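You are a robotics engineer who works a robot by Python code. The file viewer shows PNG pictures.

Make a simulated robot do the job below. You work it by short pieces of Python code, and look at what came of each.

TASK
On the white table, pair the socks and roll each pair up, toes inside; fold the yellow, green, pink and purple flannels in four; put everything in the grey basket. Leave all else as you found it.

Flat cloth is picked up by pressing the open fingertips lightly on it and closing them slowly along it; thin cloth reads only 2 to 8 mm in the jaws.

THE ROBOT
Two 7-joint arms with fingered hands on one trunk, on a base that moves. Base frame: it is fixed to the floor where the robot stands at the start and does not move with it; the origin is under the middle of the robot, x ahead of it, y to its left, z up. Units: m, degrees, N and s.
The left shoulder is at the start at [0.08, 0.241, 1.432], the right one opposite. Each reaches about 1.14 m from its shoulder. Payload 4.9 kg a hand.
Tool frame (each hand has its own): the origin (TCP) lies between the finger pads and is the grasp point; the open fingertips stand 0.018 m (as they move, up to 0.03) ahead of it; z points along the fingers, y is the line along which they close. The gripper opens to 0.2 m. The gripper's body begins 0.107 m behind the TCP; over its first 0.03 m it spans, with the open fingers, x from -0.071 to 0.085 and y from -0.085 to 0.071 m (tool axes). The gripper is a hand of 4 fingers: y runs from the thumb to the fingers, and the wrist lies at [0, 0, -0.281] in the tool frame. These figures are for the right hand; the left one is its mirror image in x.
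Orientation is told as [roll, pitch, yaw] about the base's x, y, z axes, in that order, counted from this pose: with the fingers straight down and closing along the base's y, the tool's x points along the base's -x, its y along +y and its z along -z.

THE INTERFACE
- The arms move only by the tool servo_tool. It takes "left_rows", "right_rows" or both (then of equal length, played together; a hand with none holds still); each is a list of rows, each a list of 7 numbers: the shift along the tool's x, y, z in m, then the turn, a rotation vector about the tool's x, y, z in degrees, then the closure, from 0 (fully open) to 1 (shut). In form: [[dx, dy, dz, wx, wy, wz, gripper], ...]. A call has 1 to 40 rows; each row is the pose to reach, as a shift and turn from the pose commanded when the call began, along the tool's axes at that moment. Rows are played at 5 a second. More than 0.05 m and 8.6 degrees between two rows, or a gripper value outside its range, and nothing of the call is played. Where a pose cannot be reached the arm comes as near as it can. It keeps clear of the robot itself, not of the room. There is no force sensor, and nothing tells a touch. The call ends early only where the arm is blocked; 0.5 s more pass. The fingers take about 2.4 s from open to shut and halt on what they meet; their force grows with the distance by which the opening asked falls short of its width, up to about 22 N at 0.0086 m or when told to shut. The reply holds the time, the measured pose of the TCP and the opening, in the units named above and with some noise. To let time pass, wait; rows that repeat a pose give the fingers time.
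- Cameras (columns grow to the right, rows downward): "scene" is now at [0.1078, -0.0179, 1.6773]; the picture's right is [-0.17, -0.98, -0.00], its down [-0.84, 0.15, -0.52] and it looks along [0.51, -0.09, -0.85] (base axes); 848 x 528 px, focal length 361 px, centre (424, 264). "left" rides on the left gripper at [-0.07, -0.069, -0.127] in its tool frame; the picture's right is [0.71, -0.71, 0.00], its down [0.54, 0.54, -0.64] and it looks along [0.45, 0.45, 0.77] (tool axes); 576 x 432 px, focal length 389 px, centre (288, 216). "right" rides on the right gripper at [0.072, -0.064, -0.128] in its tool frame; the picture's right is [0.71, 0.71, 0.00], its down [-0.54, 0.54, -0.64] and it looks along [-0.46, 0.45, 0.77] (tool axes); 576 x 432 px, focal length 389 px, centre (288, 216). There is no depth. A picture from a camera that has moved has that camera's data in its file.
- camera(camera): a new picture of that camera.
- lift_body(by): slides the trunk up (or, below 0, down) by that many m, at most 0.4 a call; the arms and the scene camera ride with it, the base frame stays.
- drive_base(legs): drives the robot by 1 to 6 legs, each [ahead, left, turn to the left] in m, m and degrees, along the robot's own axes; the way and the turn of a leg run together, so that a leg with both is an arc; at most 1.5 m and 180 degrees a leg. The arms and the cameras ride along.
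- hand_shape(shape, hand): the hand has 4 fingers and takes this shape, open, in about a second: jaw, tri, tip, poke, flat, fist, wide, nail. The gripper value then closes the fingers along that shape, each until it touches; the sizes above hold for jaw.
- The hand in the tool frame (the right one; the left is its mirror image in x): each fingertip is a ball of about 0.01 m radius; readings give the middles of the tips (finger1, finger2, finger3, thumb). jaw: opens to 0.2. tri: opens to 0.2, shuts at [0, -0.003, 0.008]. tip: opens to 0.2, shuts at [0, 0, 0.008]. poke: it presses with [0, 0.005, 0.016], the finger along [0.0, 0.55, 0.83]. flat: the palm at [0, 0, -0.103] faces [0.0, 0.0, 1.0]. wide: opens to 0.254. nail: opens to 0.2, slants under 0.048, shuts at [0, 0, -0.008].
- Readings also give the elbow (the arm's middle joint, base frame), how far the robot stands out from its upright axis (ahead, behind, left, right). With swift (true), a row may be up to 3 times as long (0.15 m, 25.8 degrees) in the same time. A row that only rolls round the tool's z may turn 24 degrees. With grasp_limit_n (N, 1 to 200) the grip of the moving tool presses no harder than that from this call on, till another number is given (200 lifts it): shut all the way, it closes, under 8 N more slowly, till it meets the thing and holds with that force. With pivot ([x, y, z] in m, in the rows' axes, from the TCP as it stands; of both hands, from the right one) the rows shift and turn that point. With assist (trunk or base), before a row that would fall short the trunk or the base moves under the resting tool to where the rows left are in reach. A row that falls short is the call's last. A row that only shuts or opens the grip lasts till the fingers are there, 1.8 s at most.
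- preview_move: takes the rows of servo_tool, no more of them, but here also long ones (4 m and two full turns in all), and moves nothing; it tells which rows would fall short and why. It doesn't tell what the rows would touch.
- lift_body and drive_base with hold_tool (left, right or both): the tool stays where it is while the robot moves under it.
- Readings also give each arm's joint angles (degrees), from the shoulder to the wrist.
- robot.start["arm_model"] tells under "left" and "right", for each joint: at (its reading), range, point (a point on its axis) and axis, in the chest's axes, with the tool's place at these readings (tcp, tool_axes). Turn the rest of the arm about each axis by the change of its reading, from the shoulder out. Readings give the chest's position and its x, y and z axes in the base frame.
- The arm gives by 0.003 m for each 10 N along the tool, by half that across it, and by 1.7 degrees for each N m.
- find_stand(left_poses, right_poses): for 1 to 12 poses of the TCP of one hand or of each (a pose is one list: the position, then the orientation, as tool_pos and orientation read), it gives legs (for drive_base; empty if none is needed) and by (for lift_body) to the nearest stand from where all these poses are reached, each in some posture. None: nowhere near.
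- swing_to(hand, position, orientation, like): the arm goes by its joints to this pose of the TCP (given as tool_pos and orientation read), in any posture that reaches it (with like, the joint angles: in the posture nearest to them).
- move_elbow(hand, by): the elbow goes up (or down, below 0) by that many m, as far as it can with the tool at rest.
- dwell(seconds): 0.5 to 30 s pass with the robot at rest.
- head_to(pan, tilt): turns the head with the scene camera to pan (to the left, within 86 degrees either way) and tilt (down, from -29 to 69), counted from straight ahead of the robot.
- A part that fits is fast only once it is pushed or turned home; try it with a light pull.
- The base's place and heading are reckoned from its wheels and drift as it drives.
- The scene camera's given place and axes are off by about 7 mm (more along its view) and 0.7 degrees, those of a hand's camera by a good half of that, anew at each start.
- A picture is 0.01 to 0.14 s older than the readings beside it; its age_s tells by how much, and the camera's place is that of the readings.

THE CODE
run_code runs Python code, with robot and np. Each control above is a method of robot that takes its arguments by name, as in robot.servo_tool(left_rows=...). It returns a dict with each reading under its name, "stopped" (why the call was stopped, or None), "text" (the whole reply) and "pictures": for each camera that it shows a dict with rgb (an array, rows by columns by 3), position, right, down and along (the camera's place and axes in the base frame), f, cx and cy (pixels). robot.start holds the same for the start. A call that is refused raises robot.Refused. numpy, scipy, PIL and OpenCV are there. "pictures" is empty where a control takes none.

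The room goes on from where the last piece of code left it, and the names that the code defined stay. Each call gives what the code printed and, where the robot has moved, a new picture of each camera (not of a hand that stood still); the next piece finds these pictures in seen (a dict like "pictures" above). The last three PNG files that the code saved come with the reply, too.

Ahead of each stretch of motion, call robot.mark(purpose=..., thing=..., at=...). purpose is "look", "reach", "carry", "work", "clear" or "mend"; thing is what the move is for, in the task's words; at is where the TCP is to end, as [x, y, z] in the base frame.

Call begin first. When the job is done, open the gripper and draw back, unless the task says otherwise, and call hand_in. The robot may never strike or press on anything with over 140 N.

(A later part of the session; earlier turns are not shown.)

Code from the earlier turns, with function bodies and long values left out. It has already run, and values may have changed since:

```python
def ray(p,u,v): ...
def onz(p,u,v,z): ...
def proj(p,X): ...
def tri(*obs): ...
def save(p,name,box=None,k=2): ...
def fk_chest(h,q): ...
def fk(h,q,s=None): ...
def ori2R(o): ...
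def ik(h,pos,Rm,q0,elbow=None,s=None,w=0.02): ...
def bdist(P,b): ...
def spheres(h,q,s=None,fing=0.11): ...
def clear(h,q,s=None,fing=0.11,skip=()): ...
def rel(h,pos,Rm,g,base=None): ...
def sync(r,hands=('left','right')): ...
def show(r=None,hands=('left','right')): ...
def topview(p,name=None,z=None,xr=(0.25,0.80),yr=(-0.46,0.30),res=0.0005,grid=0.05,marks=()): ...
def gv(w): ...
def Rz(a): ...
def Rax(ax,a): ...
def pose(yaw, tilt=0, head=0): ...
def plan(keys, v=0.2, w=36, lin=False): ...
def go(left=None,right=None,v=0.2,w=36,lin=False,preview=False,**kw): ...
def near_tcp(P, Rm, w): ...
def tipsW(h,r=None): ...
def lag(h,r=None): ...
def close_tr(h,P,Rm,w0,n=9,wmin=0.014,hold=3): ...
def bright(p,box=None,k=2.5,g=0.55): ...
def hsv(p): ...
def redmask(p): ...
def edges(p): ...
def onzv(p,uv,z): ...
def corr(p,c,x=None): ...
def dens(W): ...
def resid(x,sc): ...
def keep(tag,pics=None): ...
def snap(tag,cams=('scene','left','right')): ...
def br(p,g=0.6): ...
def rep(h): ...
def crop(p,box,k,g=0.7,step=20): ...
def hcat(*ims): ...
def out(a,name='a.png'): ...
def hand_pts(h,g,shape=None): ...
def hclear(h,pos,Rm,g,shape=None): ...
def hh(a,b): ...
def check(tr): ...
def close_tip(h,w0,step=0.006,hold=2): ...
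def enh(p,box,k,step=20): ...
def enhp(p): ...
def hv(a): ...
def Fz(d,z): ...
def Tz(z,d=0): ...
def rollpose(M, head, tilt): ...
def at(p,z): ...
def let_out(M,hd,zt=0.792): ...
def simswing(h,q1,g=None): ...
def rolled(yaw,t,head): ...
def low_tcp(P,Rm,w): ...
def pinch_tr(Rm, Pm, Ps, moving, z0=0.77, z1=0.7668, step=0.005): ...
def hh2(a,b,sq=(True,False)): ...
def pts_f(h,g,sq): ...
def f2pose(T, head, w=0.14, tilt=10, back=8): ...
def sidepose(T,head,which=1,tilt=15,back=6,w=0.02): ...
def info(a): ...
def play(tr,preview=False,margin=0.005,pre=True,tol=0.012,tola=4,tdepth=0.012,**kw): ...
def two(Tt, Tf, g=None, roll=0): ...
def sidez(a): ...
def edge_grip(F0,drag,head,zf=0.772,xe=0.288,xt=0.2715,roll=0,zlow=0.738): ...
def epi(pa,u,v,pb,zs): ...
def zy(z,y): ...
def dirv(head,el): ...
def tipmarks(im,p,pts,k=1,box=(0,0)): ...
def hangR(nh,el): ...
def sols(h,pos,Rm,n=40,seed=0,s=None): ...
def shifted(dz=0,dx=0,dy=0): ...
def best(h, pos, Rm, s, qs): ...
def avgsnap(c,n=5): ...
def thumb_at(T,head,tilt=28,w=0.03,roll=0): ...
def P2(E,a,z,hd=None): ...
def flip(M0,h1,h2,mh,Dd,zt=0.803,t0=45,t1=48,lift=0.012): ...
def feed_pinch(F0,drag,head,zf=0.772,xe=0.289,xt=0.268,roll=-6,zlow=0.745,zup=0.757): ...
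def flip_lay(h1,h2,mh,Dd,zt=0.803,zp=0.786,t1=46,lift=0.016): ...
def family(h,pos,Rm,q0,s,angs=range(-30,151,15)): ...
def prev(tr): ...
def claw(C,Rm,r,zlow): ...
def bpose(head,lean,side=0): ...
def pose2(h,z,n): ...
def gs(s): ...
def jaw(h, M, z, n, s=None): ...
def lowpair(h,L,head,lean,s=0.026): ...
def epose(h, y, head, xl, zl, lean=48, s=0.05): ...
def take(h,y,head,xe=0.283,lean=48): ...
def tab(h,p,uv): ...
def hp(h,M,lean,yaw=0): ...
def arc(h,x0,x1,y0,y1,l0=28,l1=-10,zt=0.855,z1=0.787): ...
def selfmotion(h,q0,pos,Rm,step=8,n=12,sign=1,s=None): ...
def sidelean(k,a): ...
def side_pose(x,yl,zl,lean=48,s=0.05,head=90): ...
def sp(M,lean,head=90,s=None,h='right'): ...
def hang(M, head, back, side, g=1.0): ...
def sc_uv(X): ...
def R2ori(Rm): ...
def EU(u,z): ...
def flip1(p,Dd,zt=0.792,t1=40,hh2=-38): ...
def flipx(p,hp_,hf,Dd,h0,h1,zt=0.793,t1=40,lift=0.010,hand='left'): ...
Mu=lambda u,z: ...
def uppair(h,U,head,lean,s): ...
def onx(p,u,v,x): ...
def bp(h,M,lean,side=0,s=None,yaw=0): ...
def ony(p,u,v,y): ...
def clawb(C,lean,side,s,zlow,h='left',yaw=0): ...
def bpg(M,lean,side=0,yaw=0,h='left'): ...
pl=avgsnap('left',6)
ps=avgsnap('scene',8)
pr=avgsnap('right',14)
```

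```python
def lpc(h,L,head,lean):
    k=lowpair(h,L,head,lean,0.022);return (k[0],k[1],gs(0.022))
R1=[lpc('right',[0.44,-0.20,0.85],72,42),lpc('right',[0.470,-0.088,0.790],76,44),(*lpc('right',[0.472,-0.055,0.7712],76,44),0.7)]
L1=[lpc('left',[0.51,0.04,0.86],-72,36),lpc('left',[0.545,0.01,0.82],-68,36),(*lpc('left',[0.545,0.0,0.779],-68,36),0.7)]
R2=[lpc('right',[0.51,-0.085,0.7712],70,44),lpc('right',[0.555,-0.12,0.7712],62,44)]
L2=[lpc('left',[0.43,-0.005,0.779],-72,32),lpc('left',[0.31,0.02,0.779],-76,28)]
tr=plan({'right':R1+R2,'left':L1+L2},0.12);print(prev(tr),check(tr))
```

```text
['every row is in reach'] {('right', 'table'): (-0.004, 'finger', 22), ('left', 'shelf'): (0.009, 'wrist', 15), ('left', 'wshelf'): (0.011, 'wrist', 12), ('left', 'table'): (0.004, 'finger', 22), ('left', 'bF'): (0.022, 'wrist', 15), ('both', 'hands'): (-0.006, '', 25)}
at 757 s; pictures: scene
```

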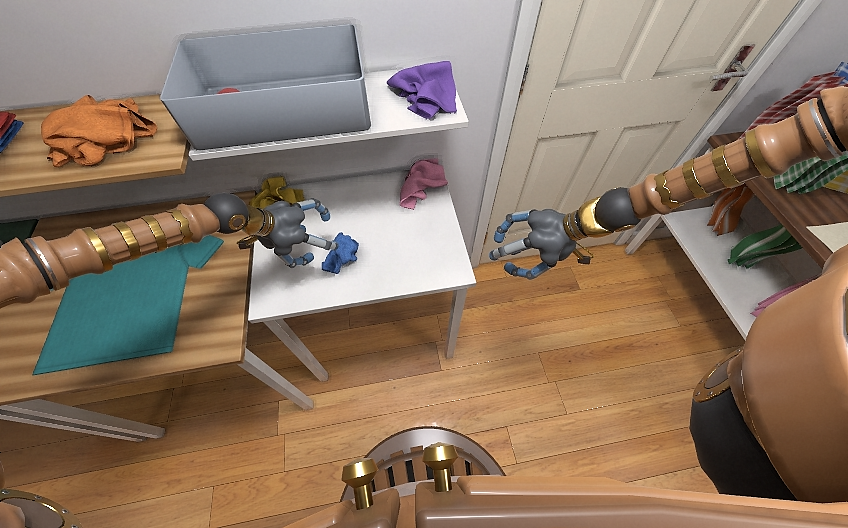

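```python
R1=[lpc('right',[0.44,-0.20,0.85],72,44),lpc('right',[0.470,-0.088,0.790],76,47),(*lpc('right',[0.472,-0.056,0.772],76,47),0.7)]
L1=[lpc('left',[0.50,0.05,0.85],-62,40),lpc('left',[0.545,0.02,0.82],-58,42),(*lpc('left',[0.545,0.008,0.779],-58,42),0.7)]
R2=[lpc('right',[0.485,-0.075,0.772],74,47),lpc('right',[0.52,-0.10,0.772],68,46),lpc('right',[0.555,-0.12,0.772],62,44)]
L2=[lpc('left',[0.48,0.006,0.779],-72,42),lpc('left',[0.41,0.004,0.779],-76,36),lpc('left',[0.32,0.02,0.779],-76,28)]
tr=plan({'right':R1+R2,'left':L1+L2},0.12);print(prev(tr),check(tr))
```

```text
['every row is in reach'] {('right', 'table'): (-0.003, 'finger', 22), ('left', 'wshelf'): (0.021, 'wrist', 14), ('left', 'table'): (0.004, 'finger', 22), ('both', 'hands'): (0.016, '', 23)}
at 757 s; pictures: scene
```

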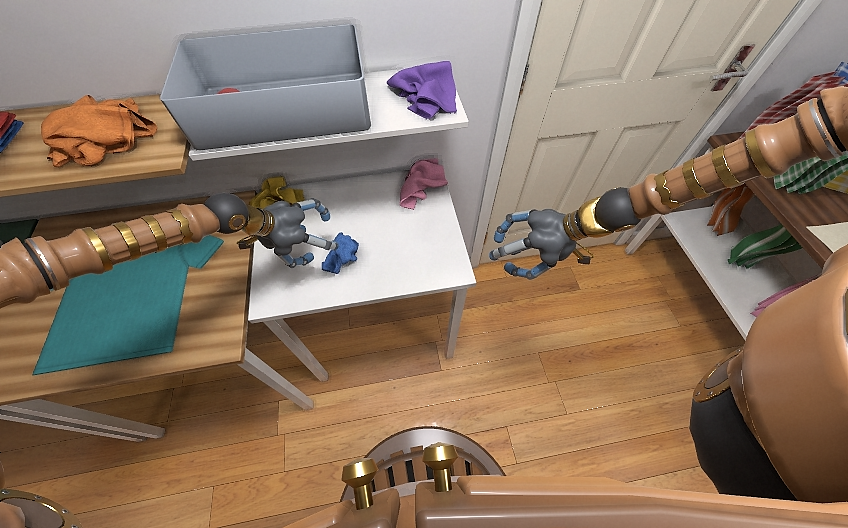

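```python
robot.mark(purpose='mend',thing='blue socks',at=[0.472,-0.05,0.775])
go(left=L1,right=R1,v=0.15,grasp_limit_n=200)
rep('left');rep('right');print(tipsW('right').round(3))
ps=avgsnap('scene');pl=avgsnap('left');pr=avgsnap('right')
topview(ps,'a.png',xr=(0.25,0.65),yr=(-0.25,0.15),res=0.0005,z=0.775);out(hcat(bright(pl,None,1.3,0.6),bright(pr,None,1.3,0.6)),'b.png')
```

```text
near: {('left', 'wshelf'): (0.022, 'wrist', 11), ('left', 'table'): (0.004, 'finger', 19), ('right', 'table'): (-0.003, 'finger', 19), ('both', 'hands'): (0.019, '', 19)}
left lag [ 0.  -0.   0.3] tipz [0.7773 0.7919 0.7909 0.7765] open 0.0112 [[-0.0159, 0.0002, 0.0077], [0.0005, 0.0147, 0.0078], [0.0143, 0.0, 0.0084], [-0.0005, -0.0164, 0.0079]]
right lag [0.1 2.8 0.6] tipz [0.7713 0.7856 0.7866 0.7704] open 0.0116 [[0.0146, 0.0009, 0.0083], [0.0008, 0.0143, 0.008], [-0.0155, 0.0005, 0.0085], [0.0004, -0.0156, 0.008]]
[[ 0.462 -0.047  0.771]
 [ 0.466 -0.035  0.786]
 [ 0.487 -0.039  0.787]
 [ 0.483 -0.054  0.77 ]]
at 762 s; pictures: scene, right, left, a.png, b.png
```

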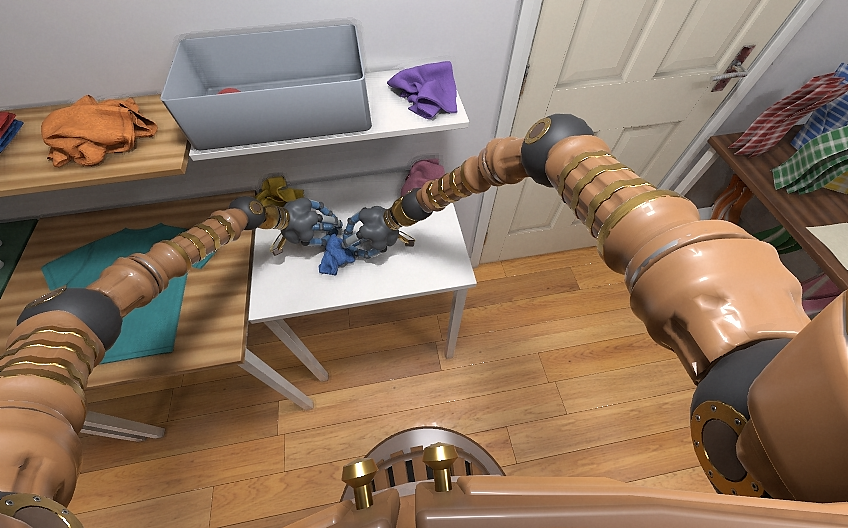

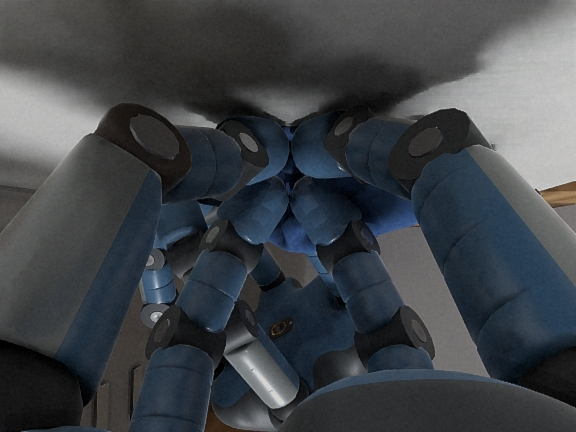

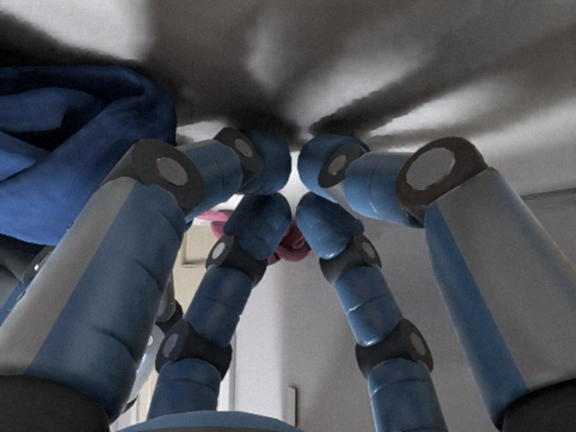

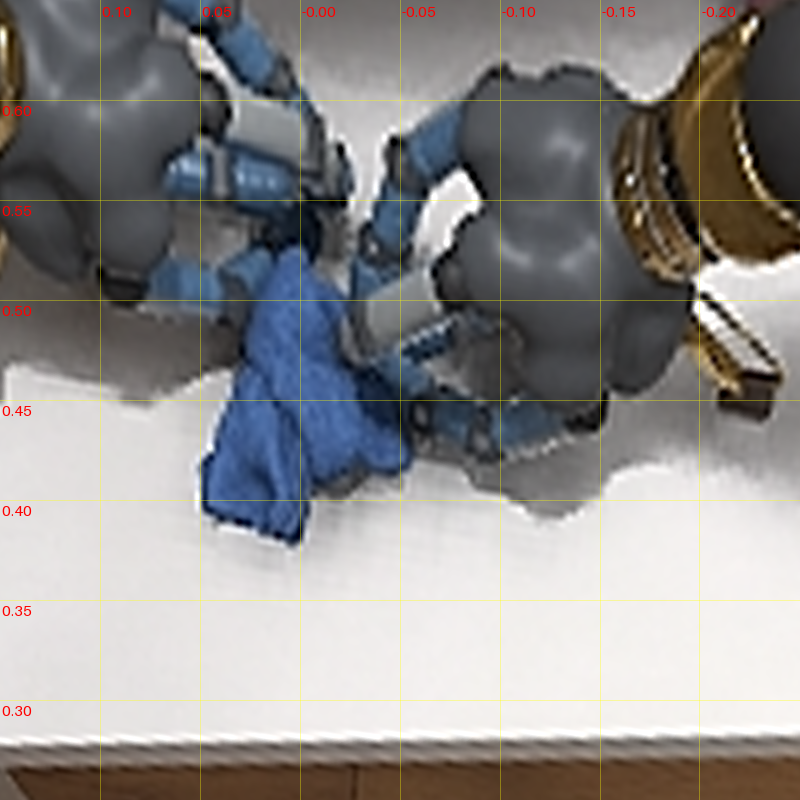

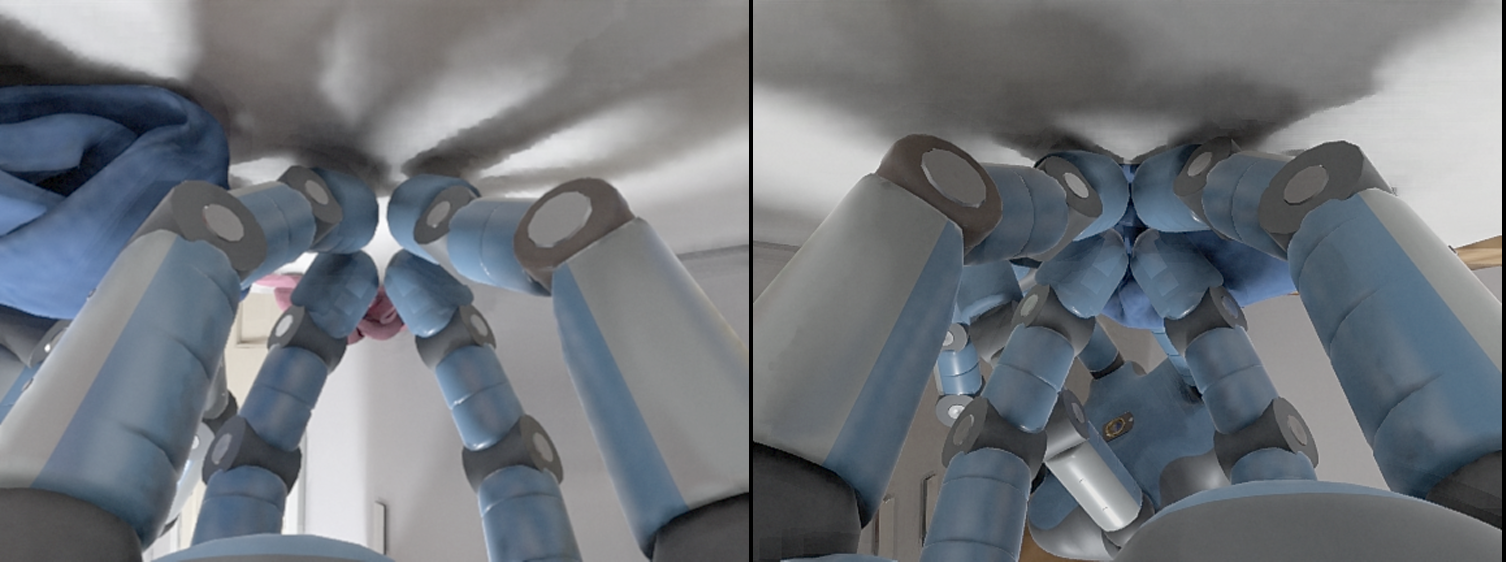

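```python
pr=avgsnap('right',12)
out(crop(pr,(190,80,400,260),5,0.4),'a.png')
```

```text
at 762 s; pictures: a.png
```

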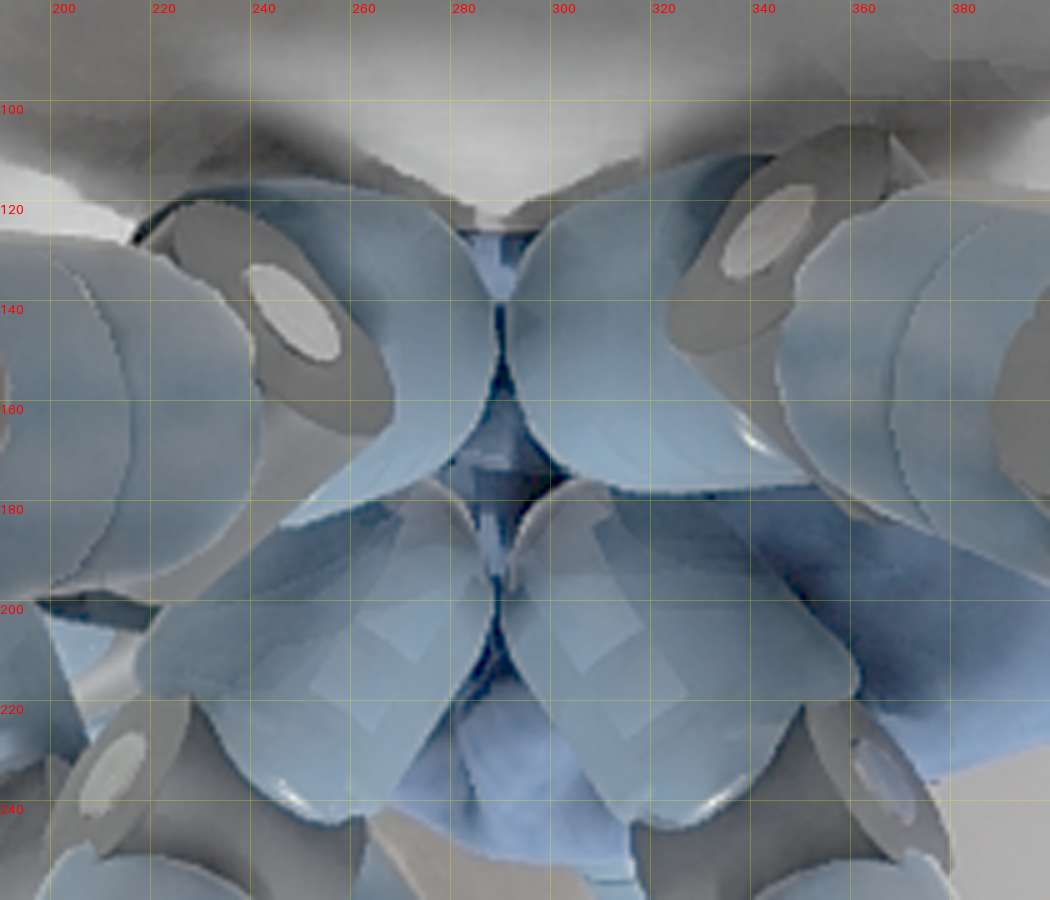

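```python
print(onz(pr,290,125.5,0.7635).round(4),onz(pr,290,122,0.7627).round(4),tipsW('right').round(4),proj(pr,tipsW('right')).round(0))
```

```text
[ 0.4696 -0.0691  0.7635] [ 0.4692 -0.0707  0.7627] [[ 0.4623 -0.0474  0.7713]
 [ 0.4657 -0.0349  0.7856]
 [ 0.4867 -0.0386  0.7866]
 [ 0.483  -0.054   0.7704]] [[320. 157.]
 [316. 195.]
 [268. 197.]
 [267. 154.]]
at 762 s; pictures: none, as the robot has not moved
```

```python
L2=[lpc('left',[0.48,0.014,0.779],-72,42),lpc('left',[0.41,0.016,0.779],-76,36)]
go(left=L2,right=R2[:2],v=0.07)
rep('left');rep('right')
ps=avgsnap('scene');pl=avgsnap('left');pr=avgsnap('right')
topview(ps,'a.png',xr=(0.25,0.65),yr=(-0.25,0.15),res=0.0005,z=0.775);out(hcat(bright(pl,None,1.3,0.6),bright(pr,None,1.3,0.6)),'b.png')
```

```text
near: {('left', 'table'): (0.004, 'finger', 0), ('right', 'table'): (-0.003, 'finger', 0), ('both', 'hands'): (0.018, '', 0)}
left lag [ 0.3  0.2 -0.2] tipz [0.7765 0.7893 0.7885 0.7759] open 0.0112 [[-0.0159, 0.0002, 0.0077], [0.0005, 0.0147, 0.0078], [0.0143, 0.0, 0.0084], [-0.0005, -0.0164, 0.0079]]
right lag [0.2 2.  1. ] tipz [0.771  0.7857 0.7866 0.7707] open 0.0112 [[0.0158, 0.0005, 0.0081], [0.0008, 0.0143, 0.008], [-0.0155, 0.0005, 0.0085], [0.0004, -0.0156, 0.008]]
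at 765 s; pictures: scene, right, left, a.png, b.png
```

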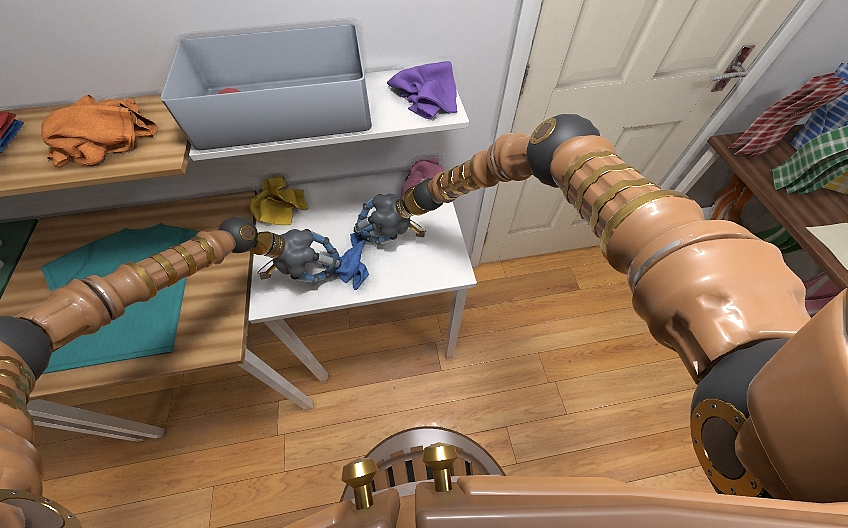

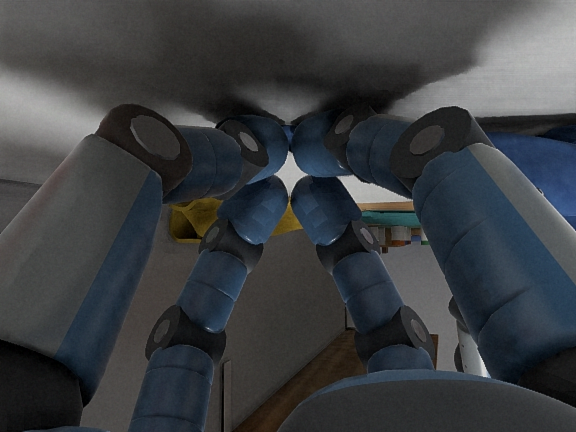

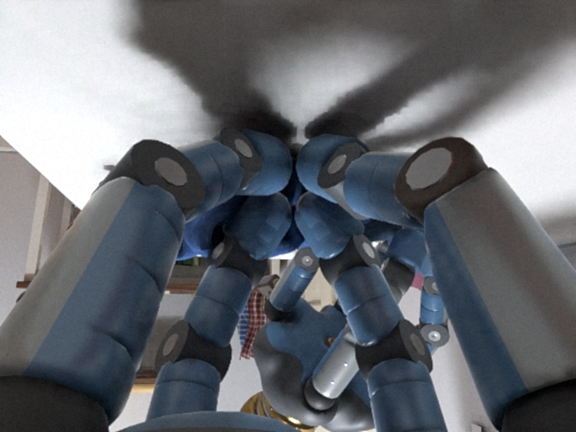

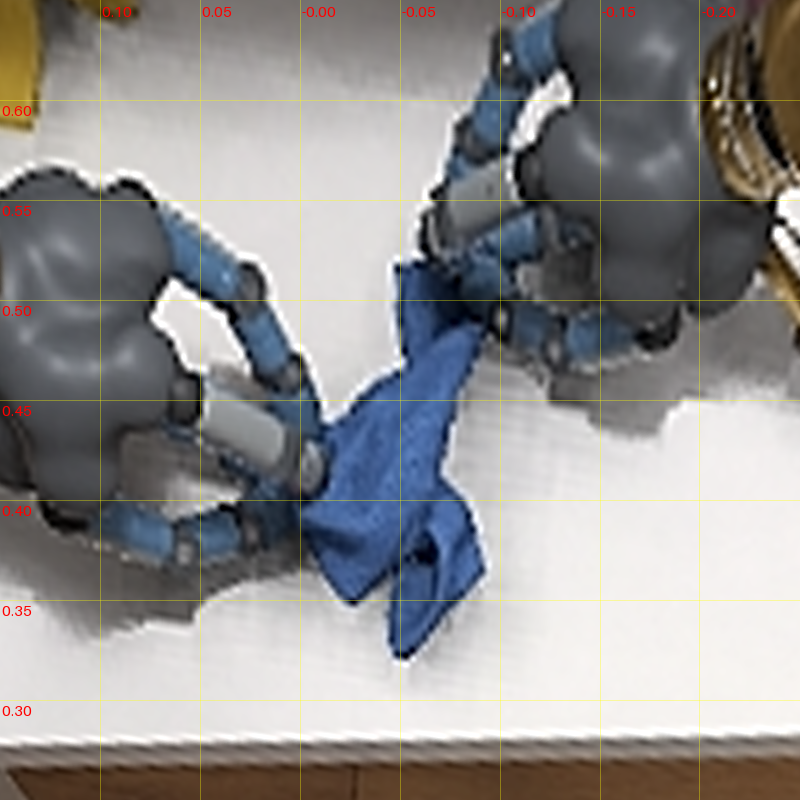

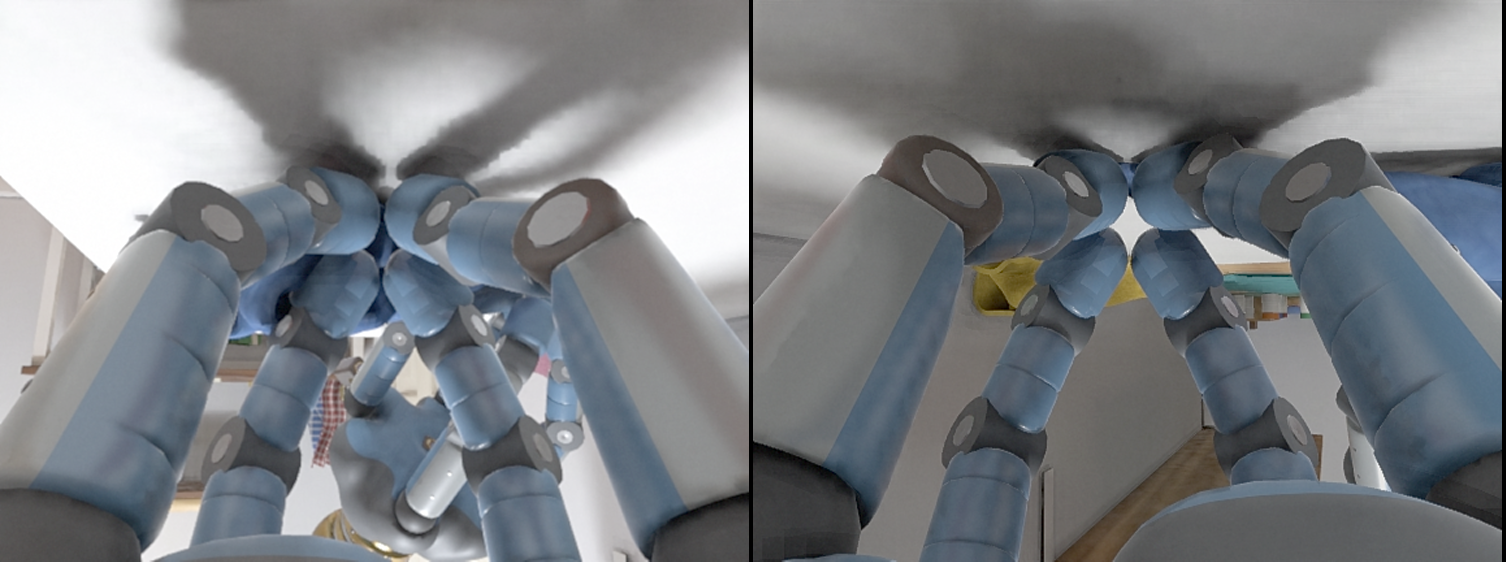

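```python
k1=lowpair('left',[0.40,0.035,0.83],-78,32,0.035)
k2=bp('left',[0.365,-0.035,0.875],10,14,s=0.065,yaw=-85)
tr=plan({'left':[k1,k2]},0.12);print(prev(tr),check(tr));play(tr)
ps=avgsnap('scene');pl=avgsnap('left',8);pr=avgsnap('right')
topview(pl,'a.png',xr=(0.29,0.54),yr=(-0.14,0.06),res=0.0003,z=0.78);out(bright(pl,None,1.7,0.55),'b.png')
```

```text
['every row is in reach'] {('left', 'table'): (0.024, 'finger', 0)}
near: {('left', 'table'): (0.024, 'finger', 0)}
at 768 s; pictures: scene, left, a.png, b.png
```

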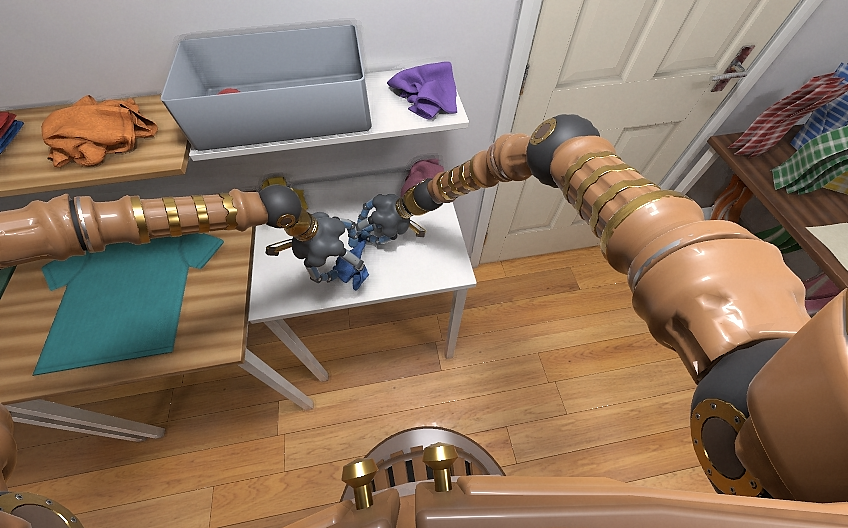

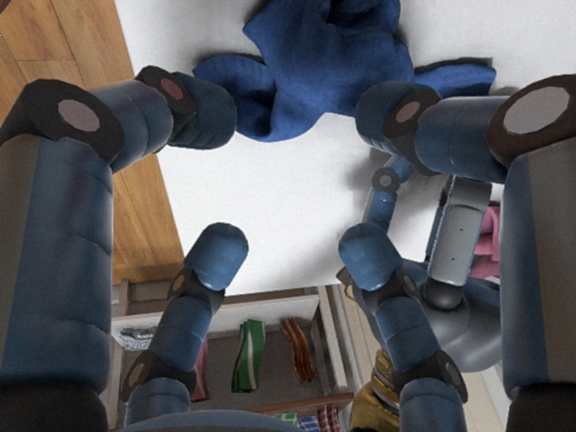

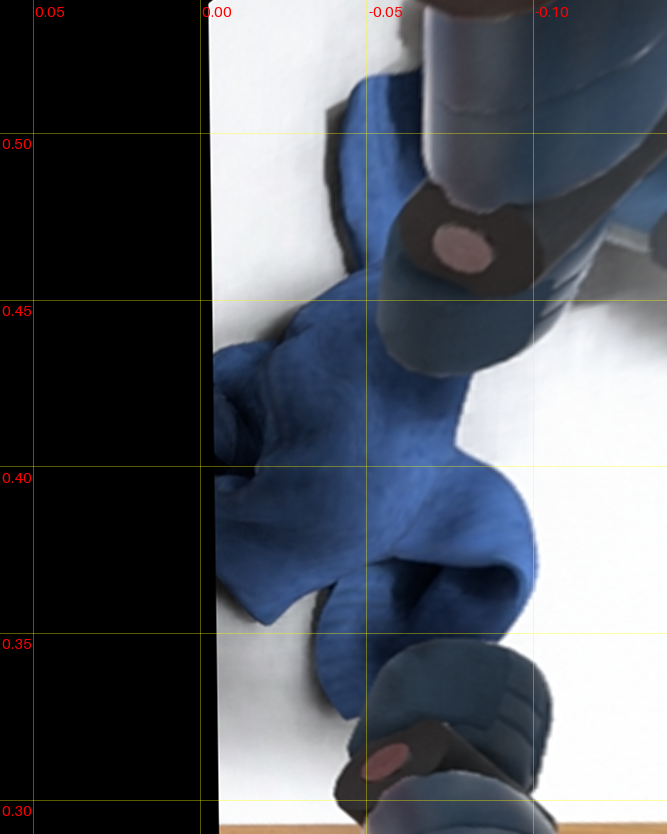

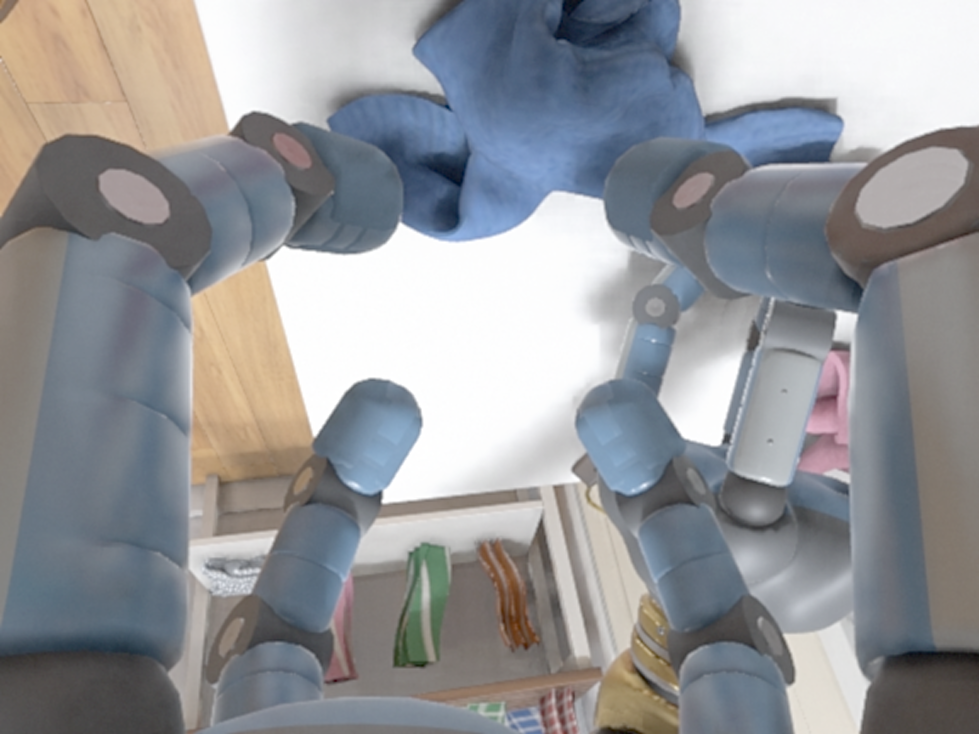

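```python
Rm=bp('left',[0,0,1],2,2,yaw=-48)[1]
C=[0.356,-0.077]
k0=claw(C,Rm,0.036,0.825);k1=claw(C,Rm,0.036,0.7745);k2=claw(C,Rm,0.012,0.7735)
tr=plan({'left':[k0,(*k1,0.7),(k2[0],k2[1],1.0,1.0),(None,None,1.0,0.4)]},0.1);print(prev(tr),check(tr));play(tr)
rep('left');T=tipsW('left');print(T.round(3))
pl=avgsnap('left');out(bright(pl,None,1.6,0.55),'b.png')
```

```text
['every row is in reach'] {('left', 'table'): (0.001, 'finger', 10)}
near: {('left', 'table'): (0.001, 'finger', 10)}
left lag [-0.1 -1.3  1.4] tipz [0.7718 0.7721 0.7741 0.7731] open 0.0 [[-0.0139, 0.0002, 0.011], [0.0012, 0.0109, 0.0117], [0.016, 0.0006, 0.0099], [-0.0002, -0.0136, 0.0097]]
[[ 0.342 -0.078  0.772]
 [ 0.357 -0.089  0.772]
 [ 0.372 -0.08   0.774]
 [ 0.356 -0.065  0.773]]
at 772 s; pictures: scene, left, b.png
```

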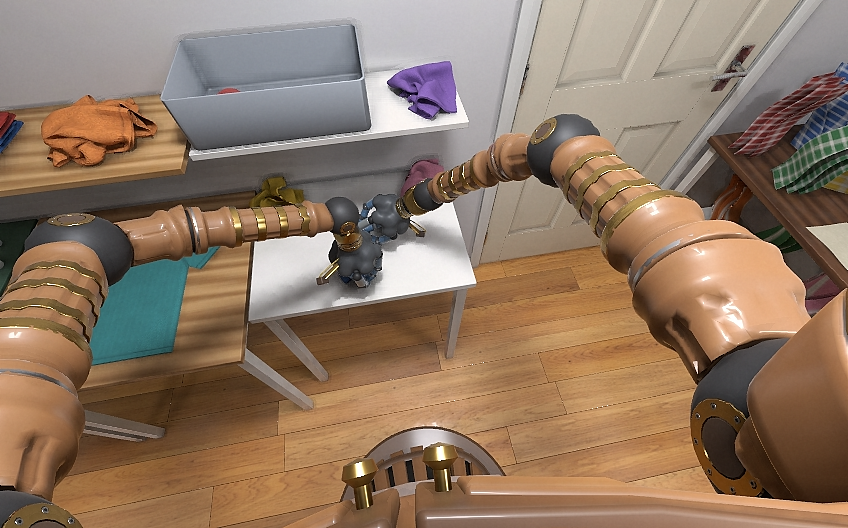

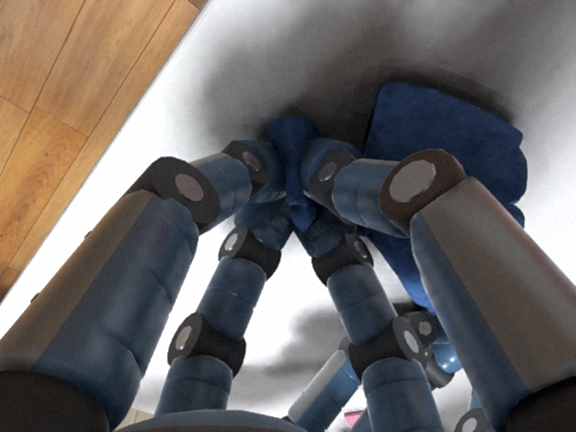

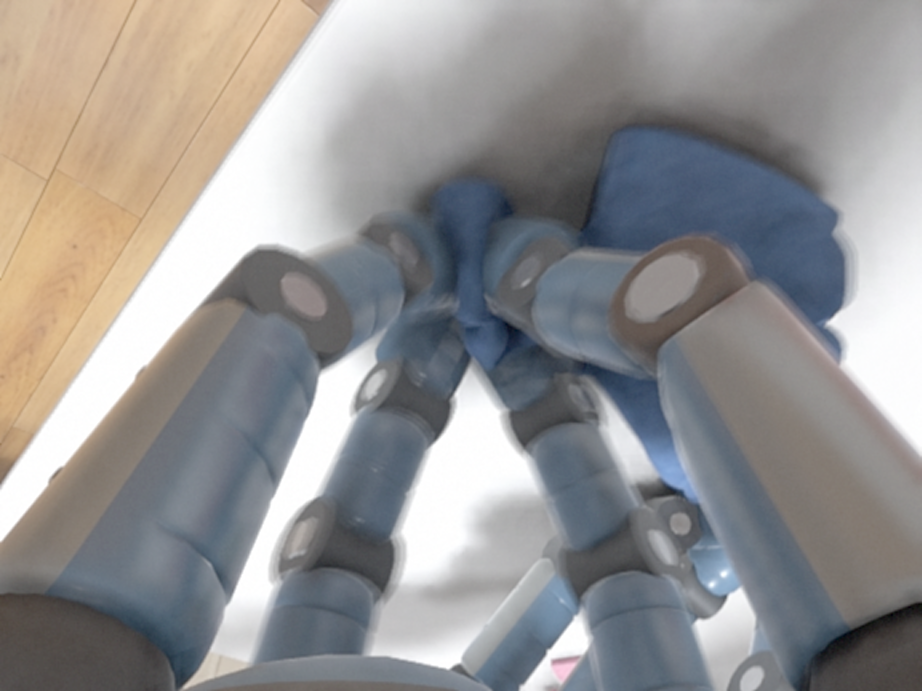

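```python
ks=[bpg([0.356,-0.07,0.84],4,6,-48),bpg([0.36,-0.03,0.92],8,14,-48)]
go(left=ks,v=0.07)
rep('left');rep('right')
ps=avgsnap('scene');pl=avgsnap('left')
out(crop(ps,(270,170,440,320),6,0.6),'a.png');out(bright(pl,None,1.6,0.55),'b.png')
```

```text
near: {('left', 'table'): (0.014, 'finger', 0)}
left lag [-0.4  0.4 -0.4] tipz [0.915  0.918  0.9187 0.9137] open 0.0 [[-0.0109, 0.0031, 0.0089], [0.0013, 0.0089, 0.009], [0.0127, 0.0031, 0.0086], [0.0003, -0.0101, 0.0087]]
right lag [0.2 1.8 0.9] tipz [0.7712 0.7856 0.7865 0.7706] open 0.0112 [[0.0147, -0.0001, 0.0081], [0.0008, 0.0143, 0.008], [-0.0155, 0.0005, 0.0085], [0.0004, -0.0156, 0.008]]
at 776 s; pictures: scene, left, a.png, b.png
```

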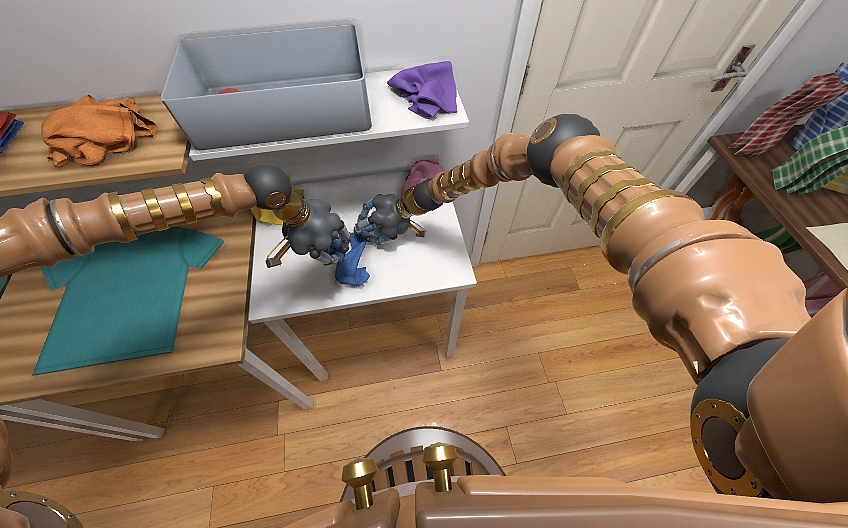

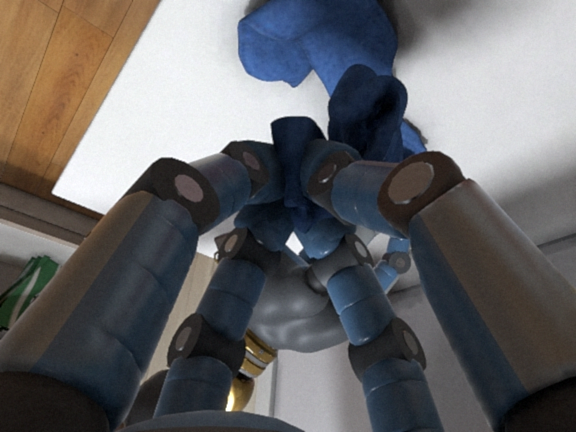

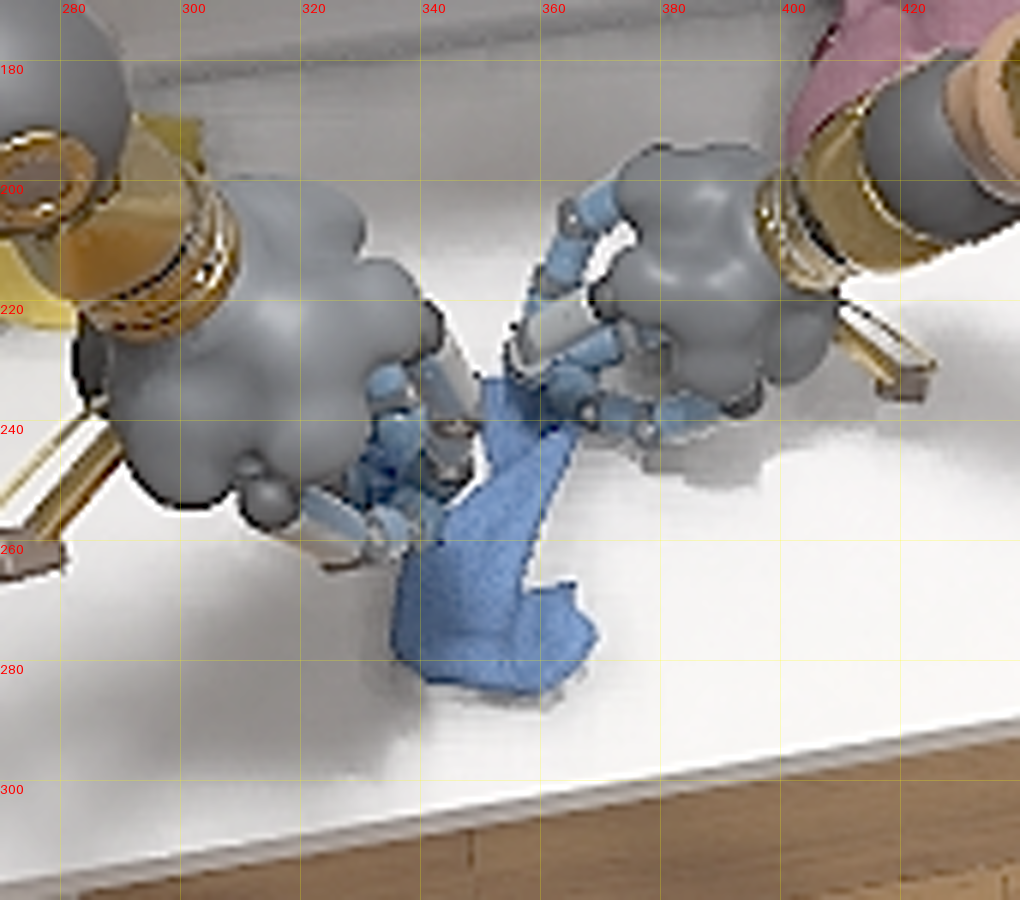

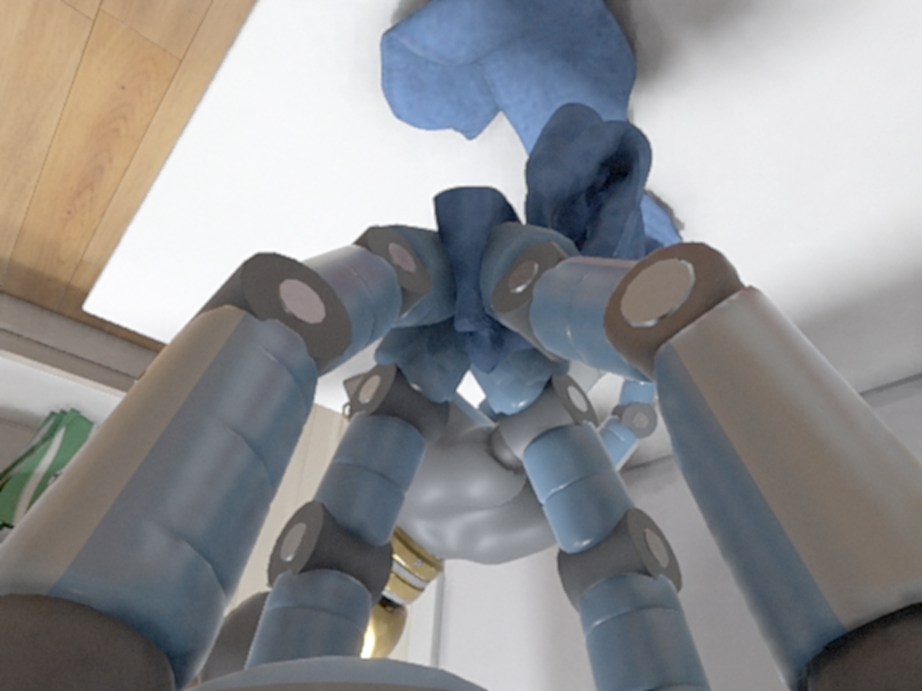

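```python
pr=avgsnap('right',8);pl=avgsnap('left',10)
out(bright(pr,None,1.6,0.5),'a.png');out(crop(pl,(220,0,450,260),4,0.4),'b.png');print(proj(pr,tipsW('left').mean(0)))
```

```text
[737.1794 527.376 ]
at 776 s; pictures: a.png, b.png
```

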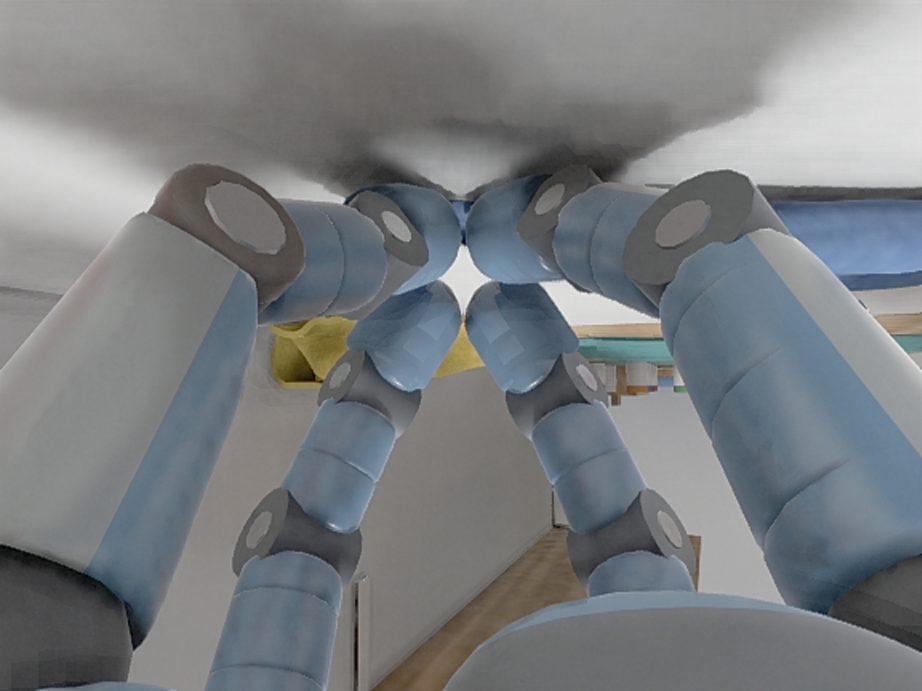

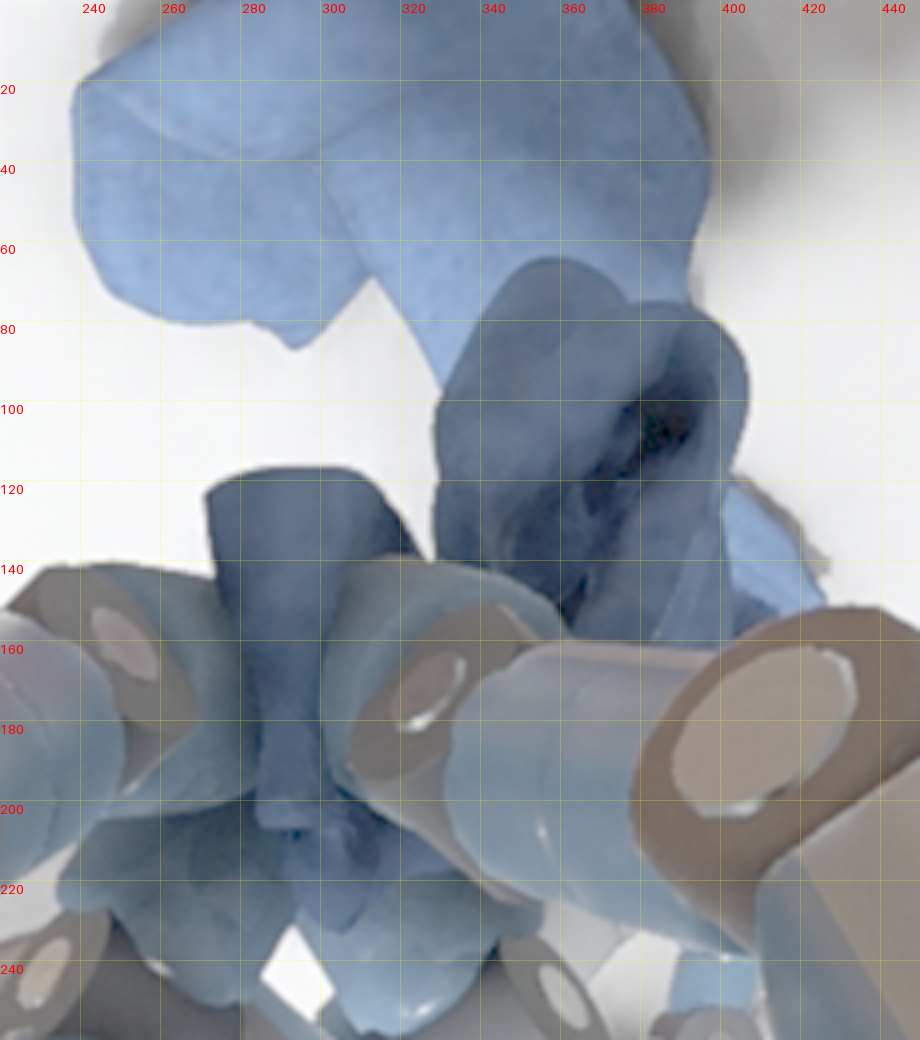

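```python
kl=[bpg([0.37,0.03,1.0],14,34,-55),bpg([0.38,0.06,1.05],10,52,-70)]
kr=[lpc('right',[0.51,-0.19,0.772],72,46),lpc('right',[0.47,-0.29,0.772],80,46)]
tr=plan({'left':kl,'right':kr},0.08);pv=prev(tr);print(pv,check(tr))
if pv==['every row is in reach']:
    play(tr)
    ps=avgsnap('scene',8);pl=avgsnap('left');pr=avgsnap('right')
    out(crop(ps,(230,140,470,320),4.5,0.6),'a.png');out(hcat(bright(pl,None,1.3,0.55),bright(pr,None,1.3,0.55)),'b.png')
```

```text
['every row is in reach'] {('right', 'table'): (-0.003, 'finger', 0)}
near: {('right', 'table'): (-0.003, 'finger', 0)}
at 779 s; pictures: scene, right, left, a.png, b.png
```

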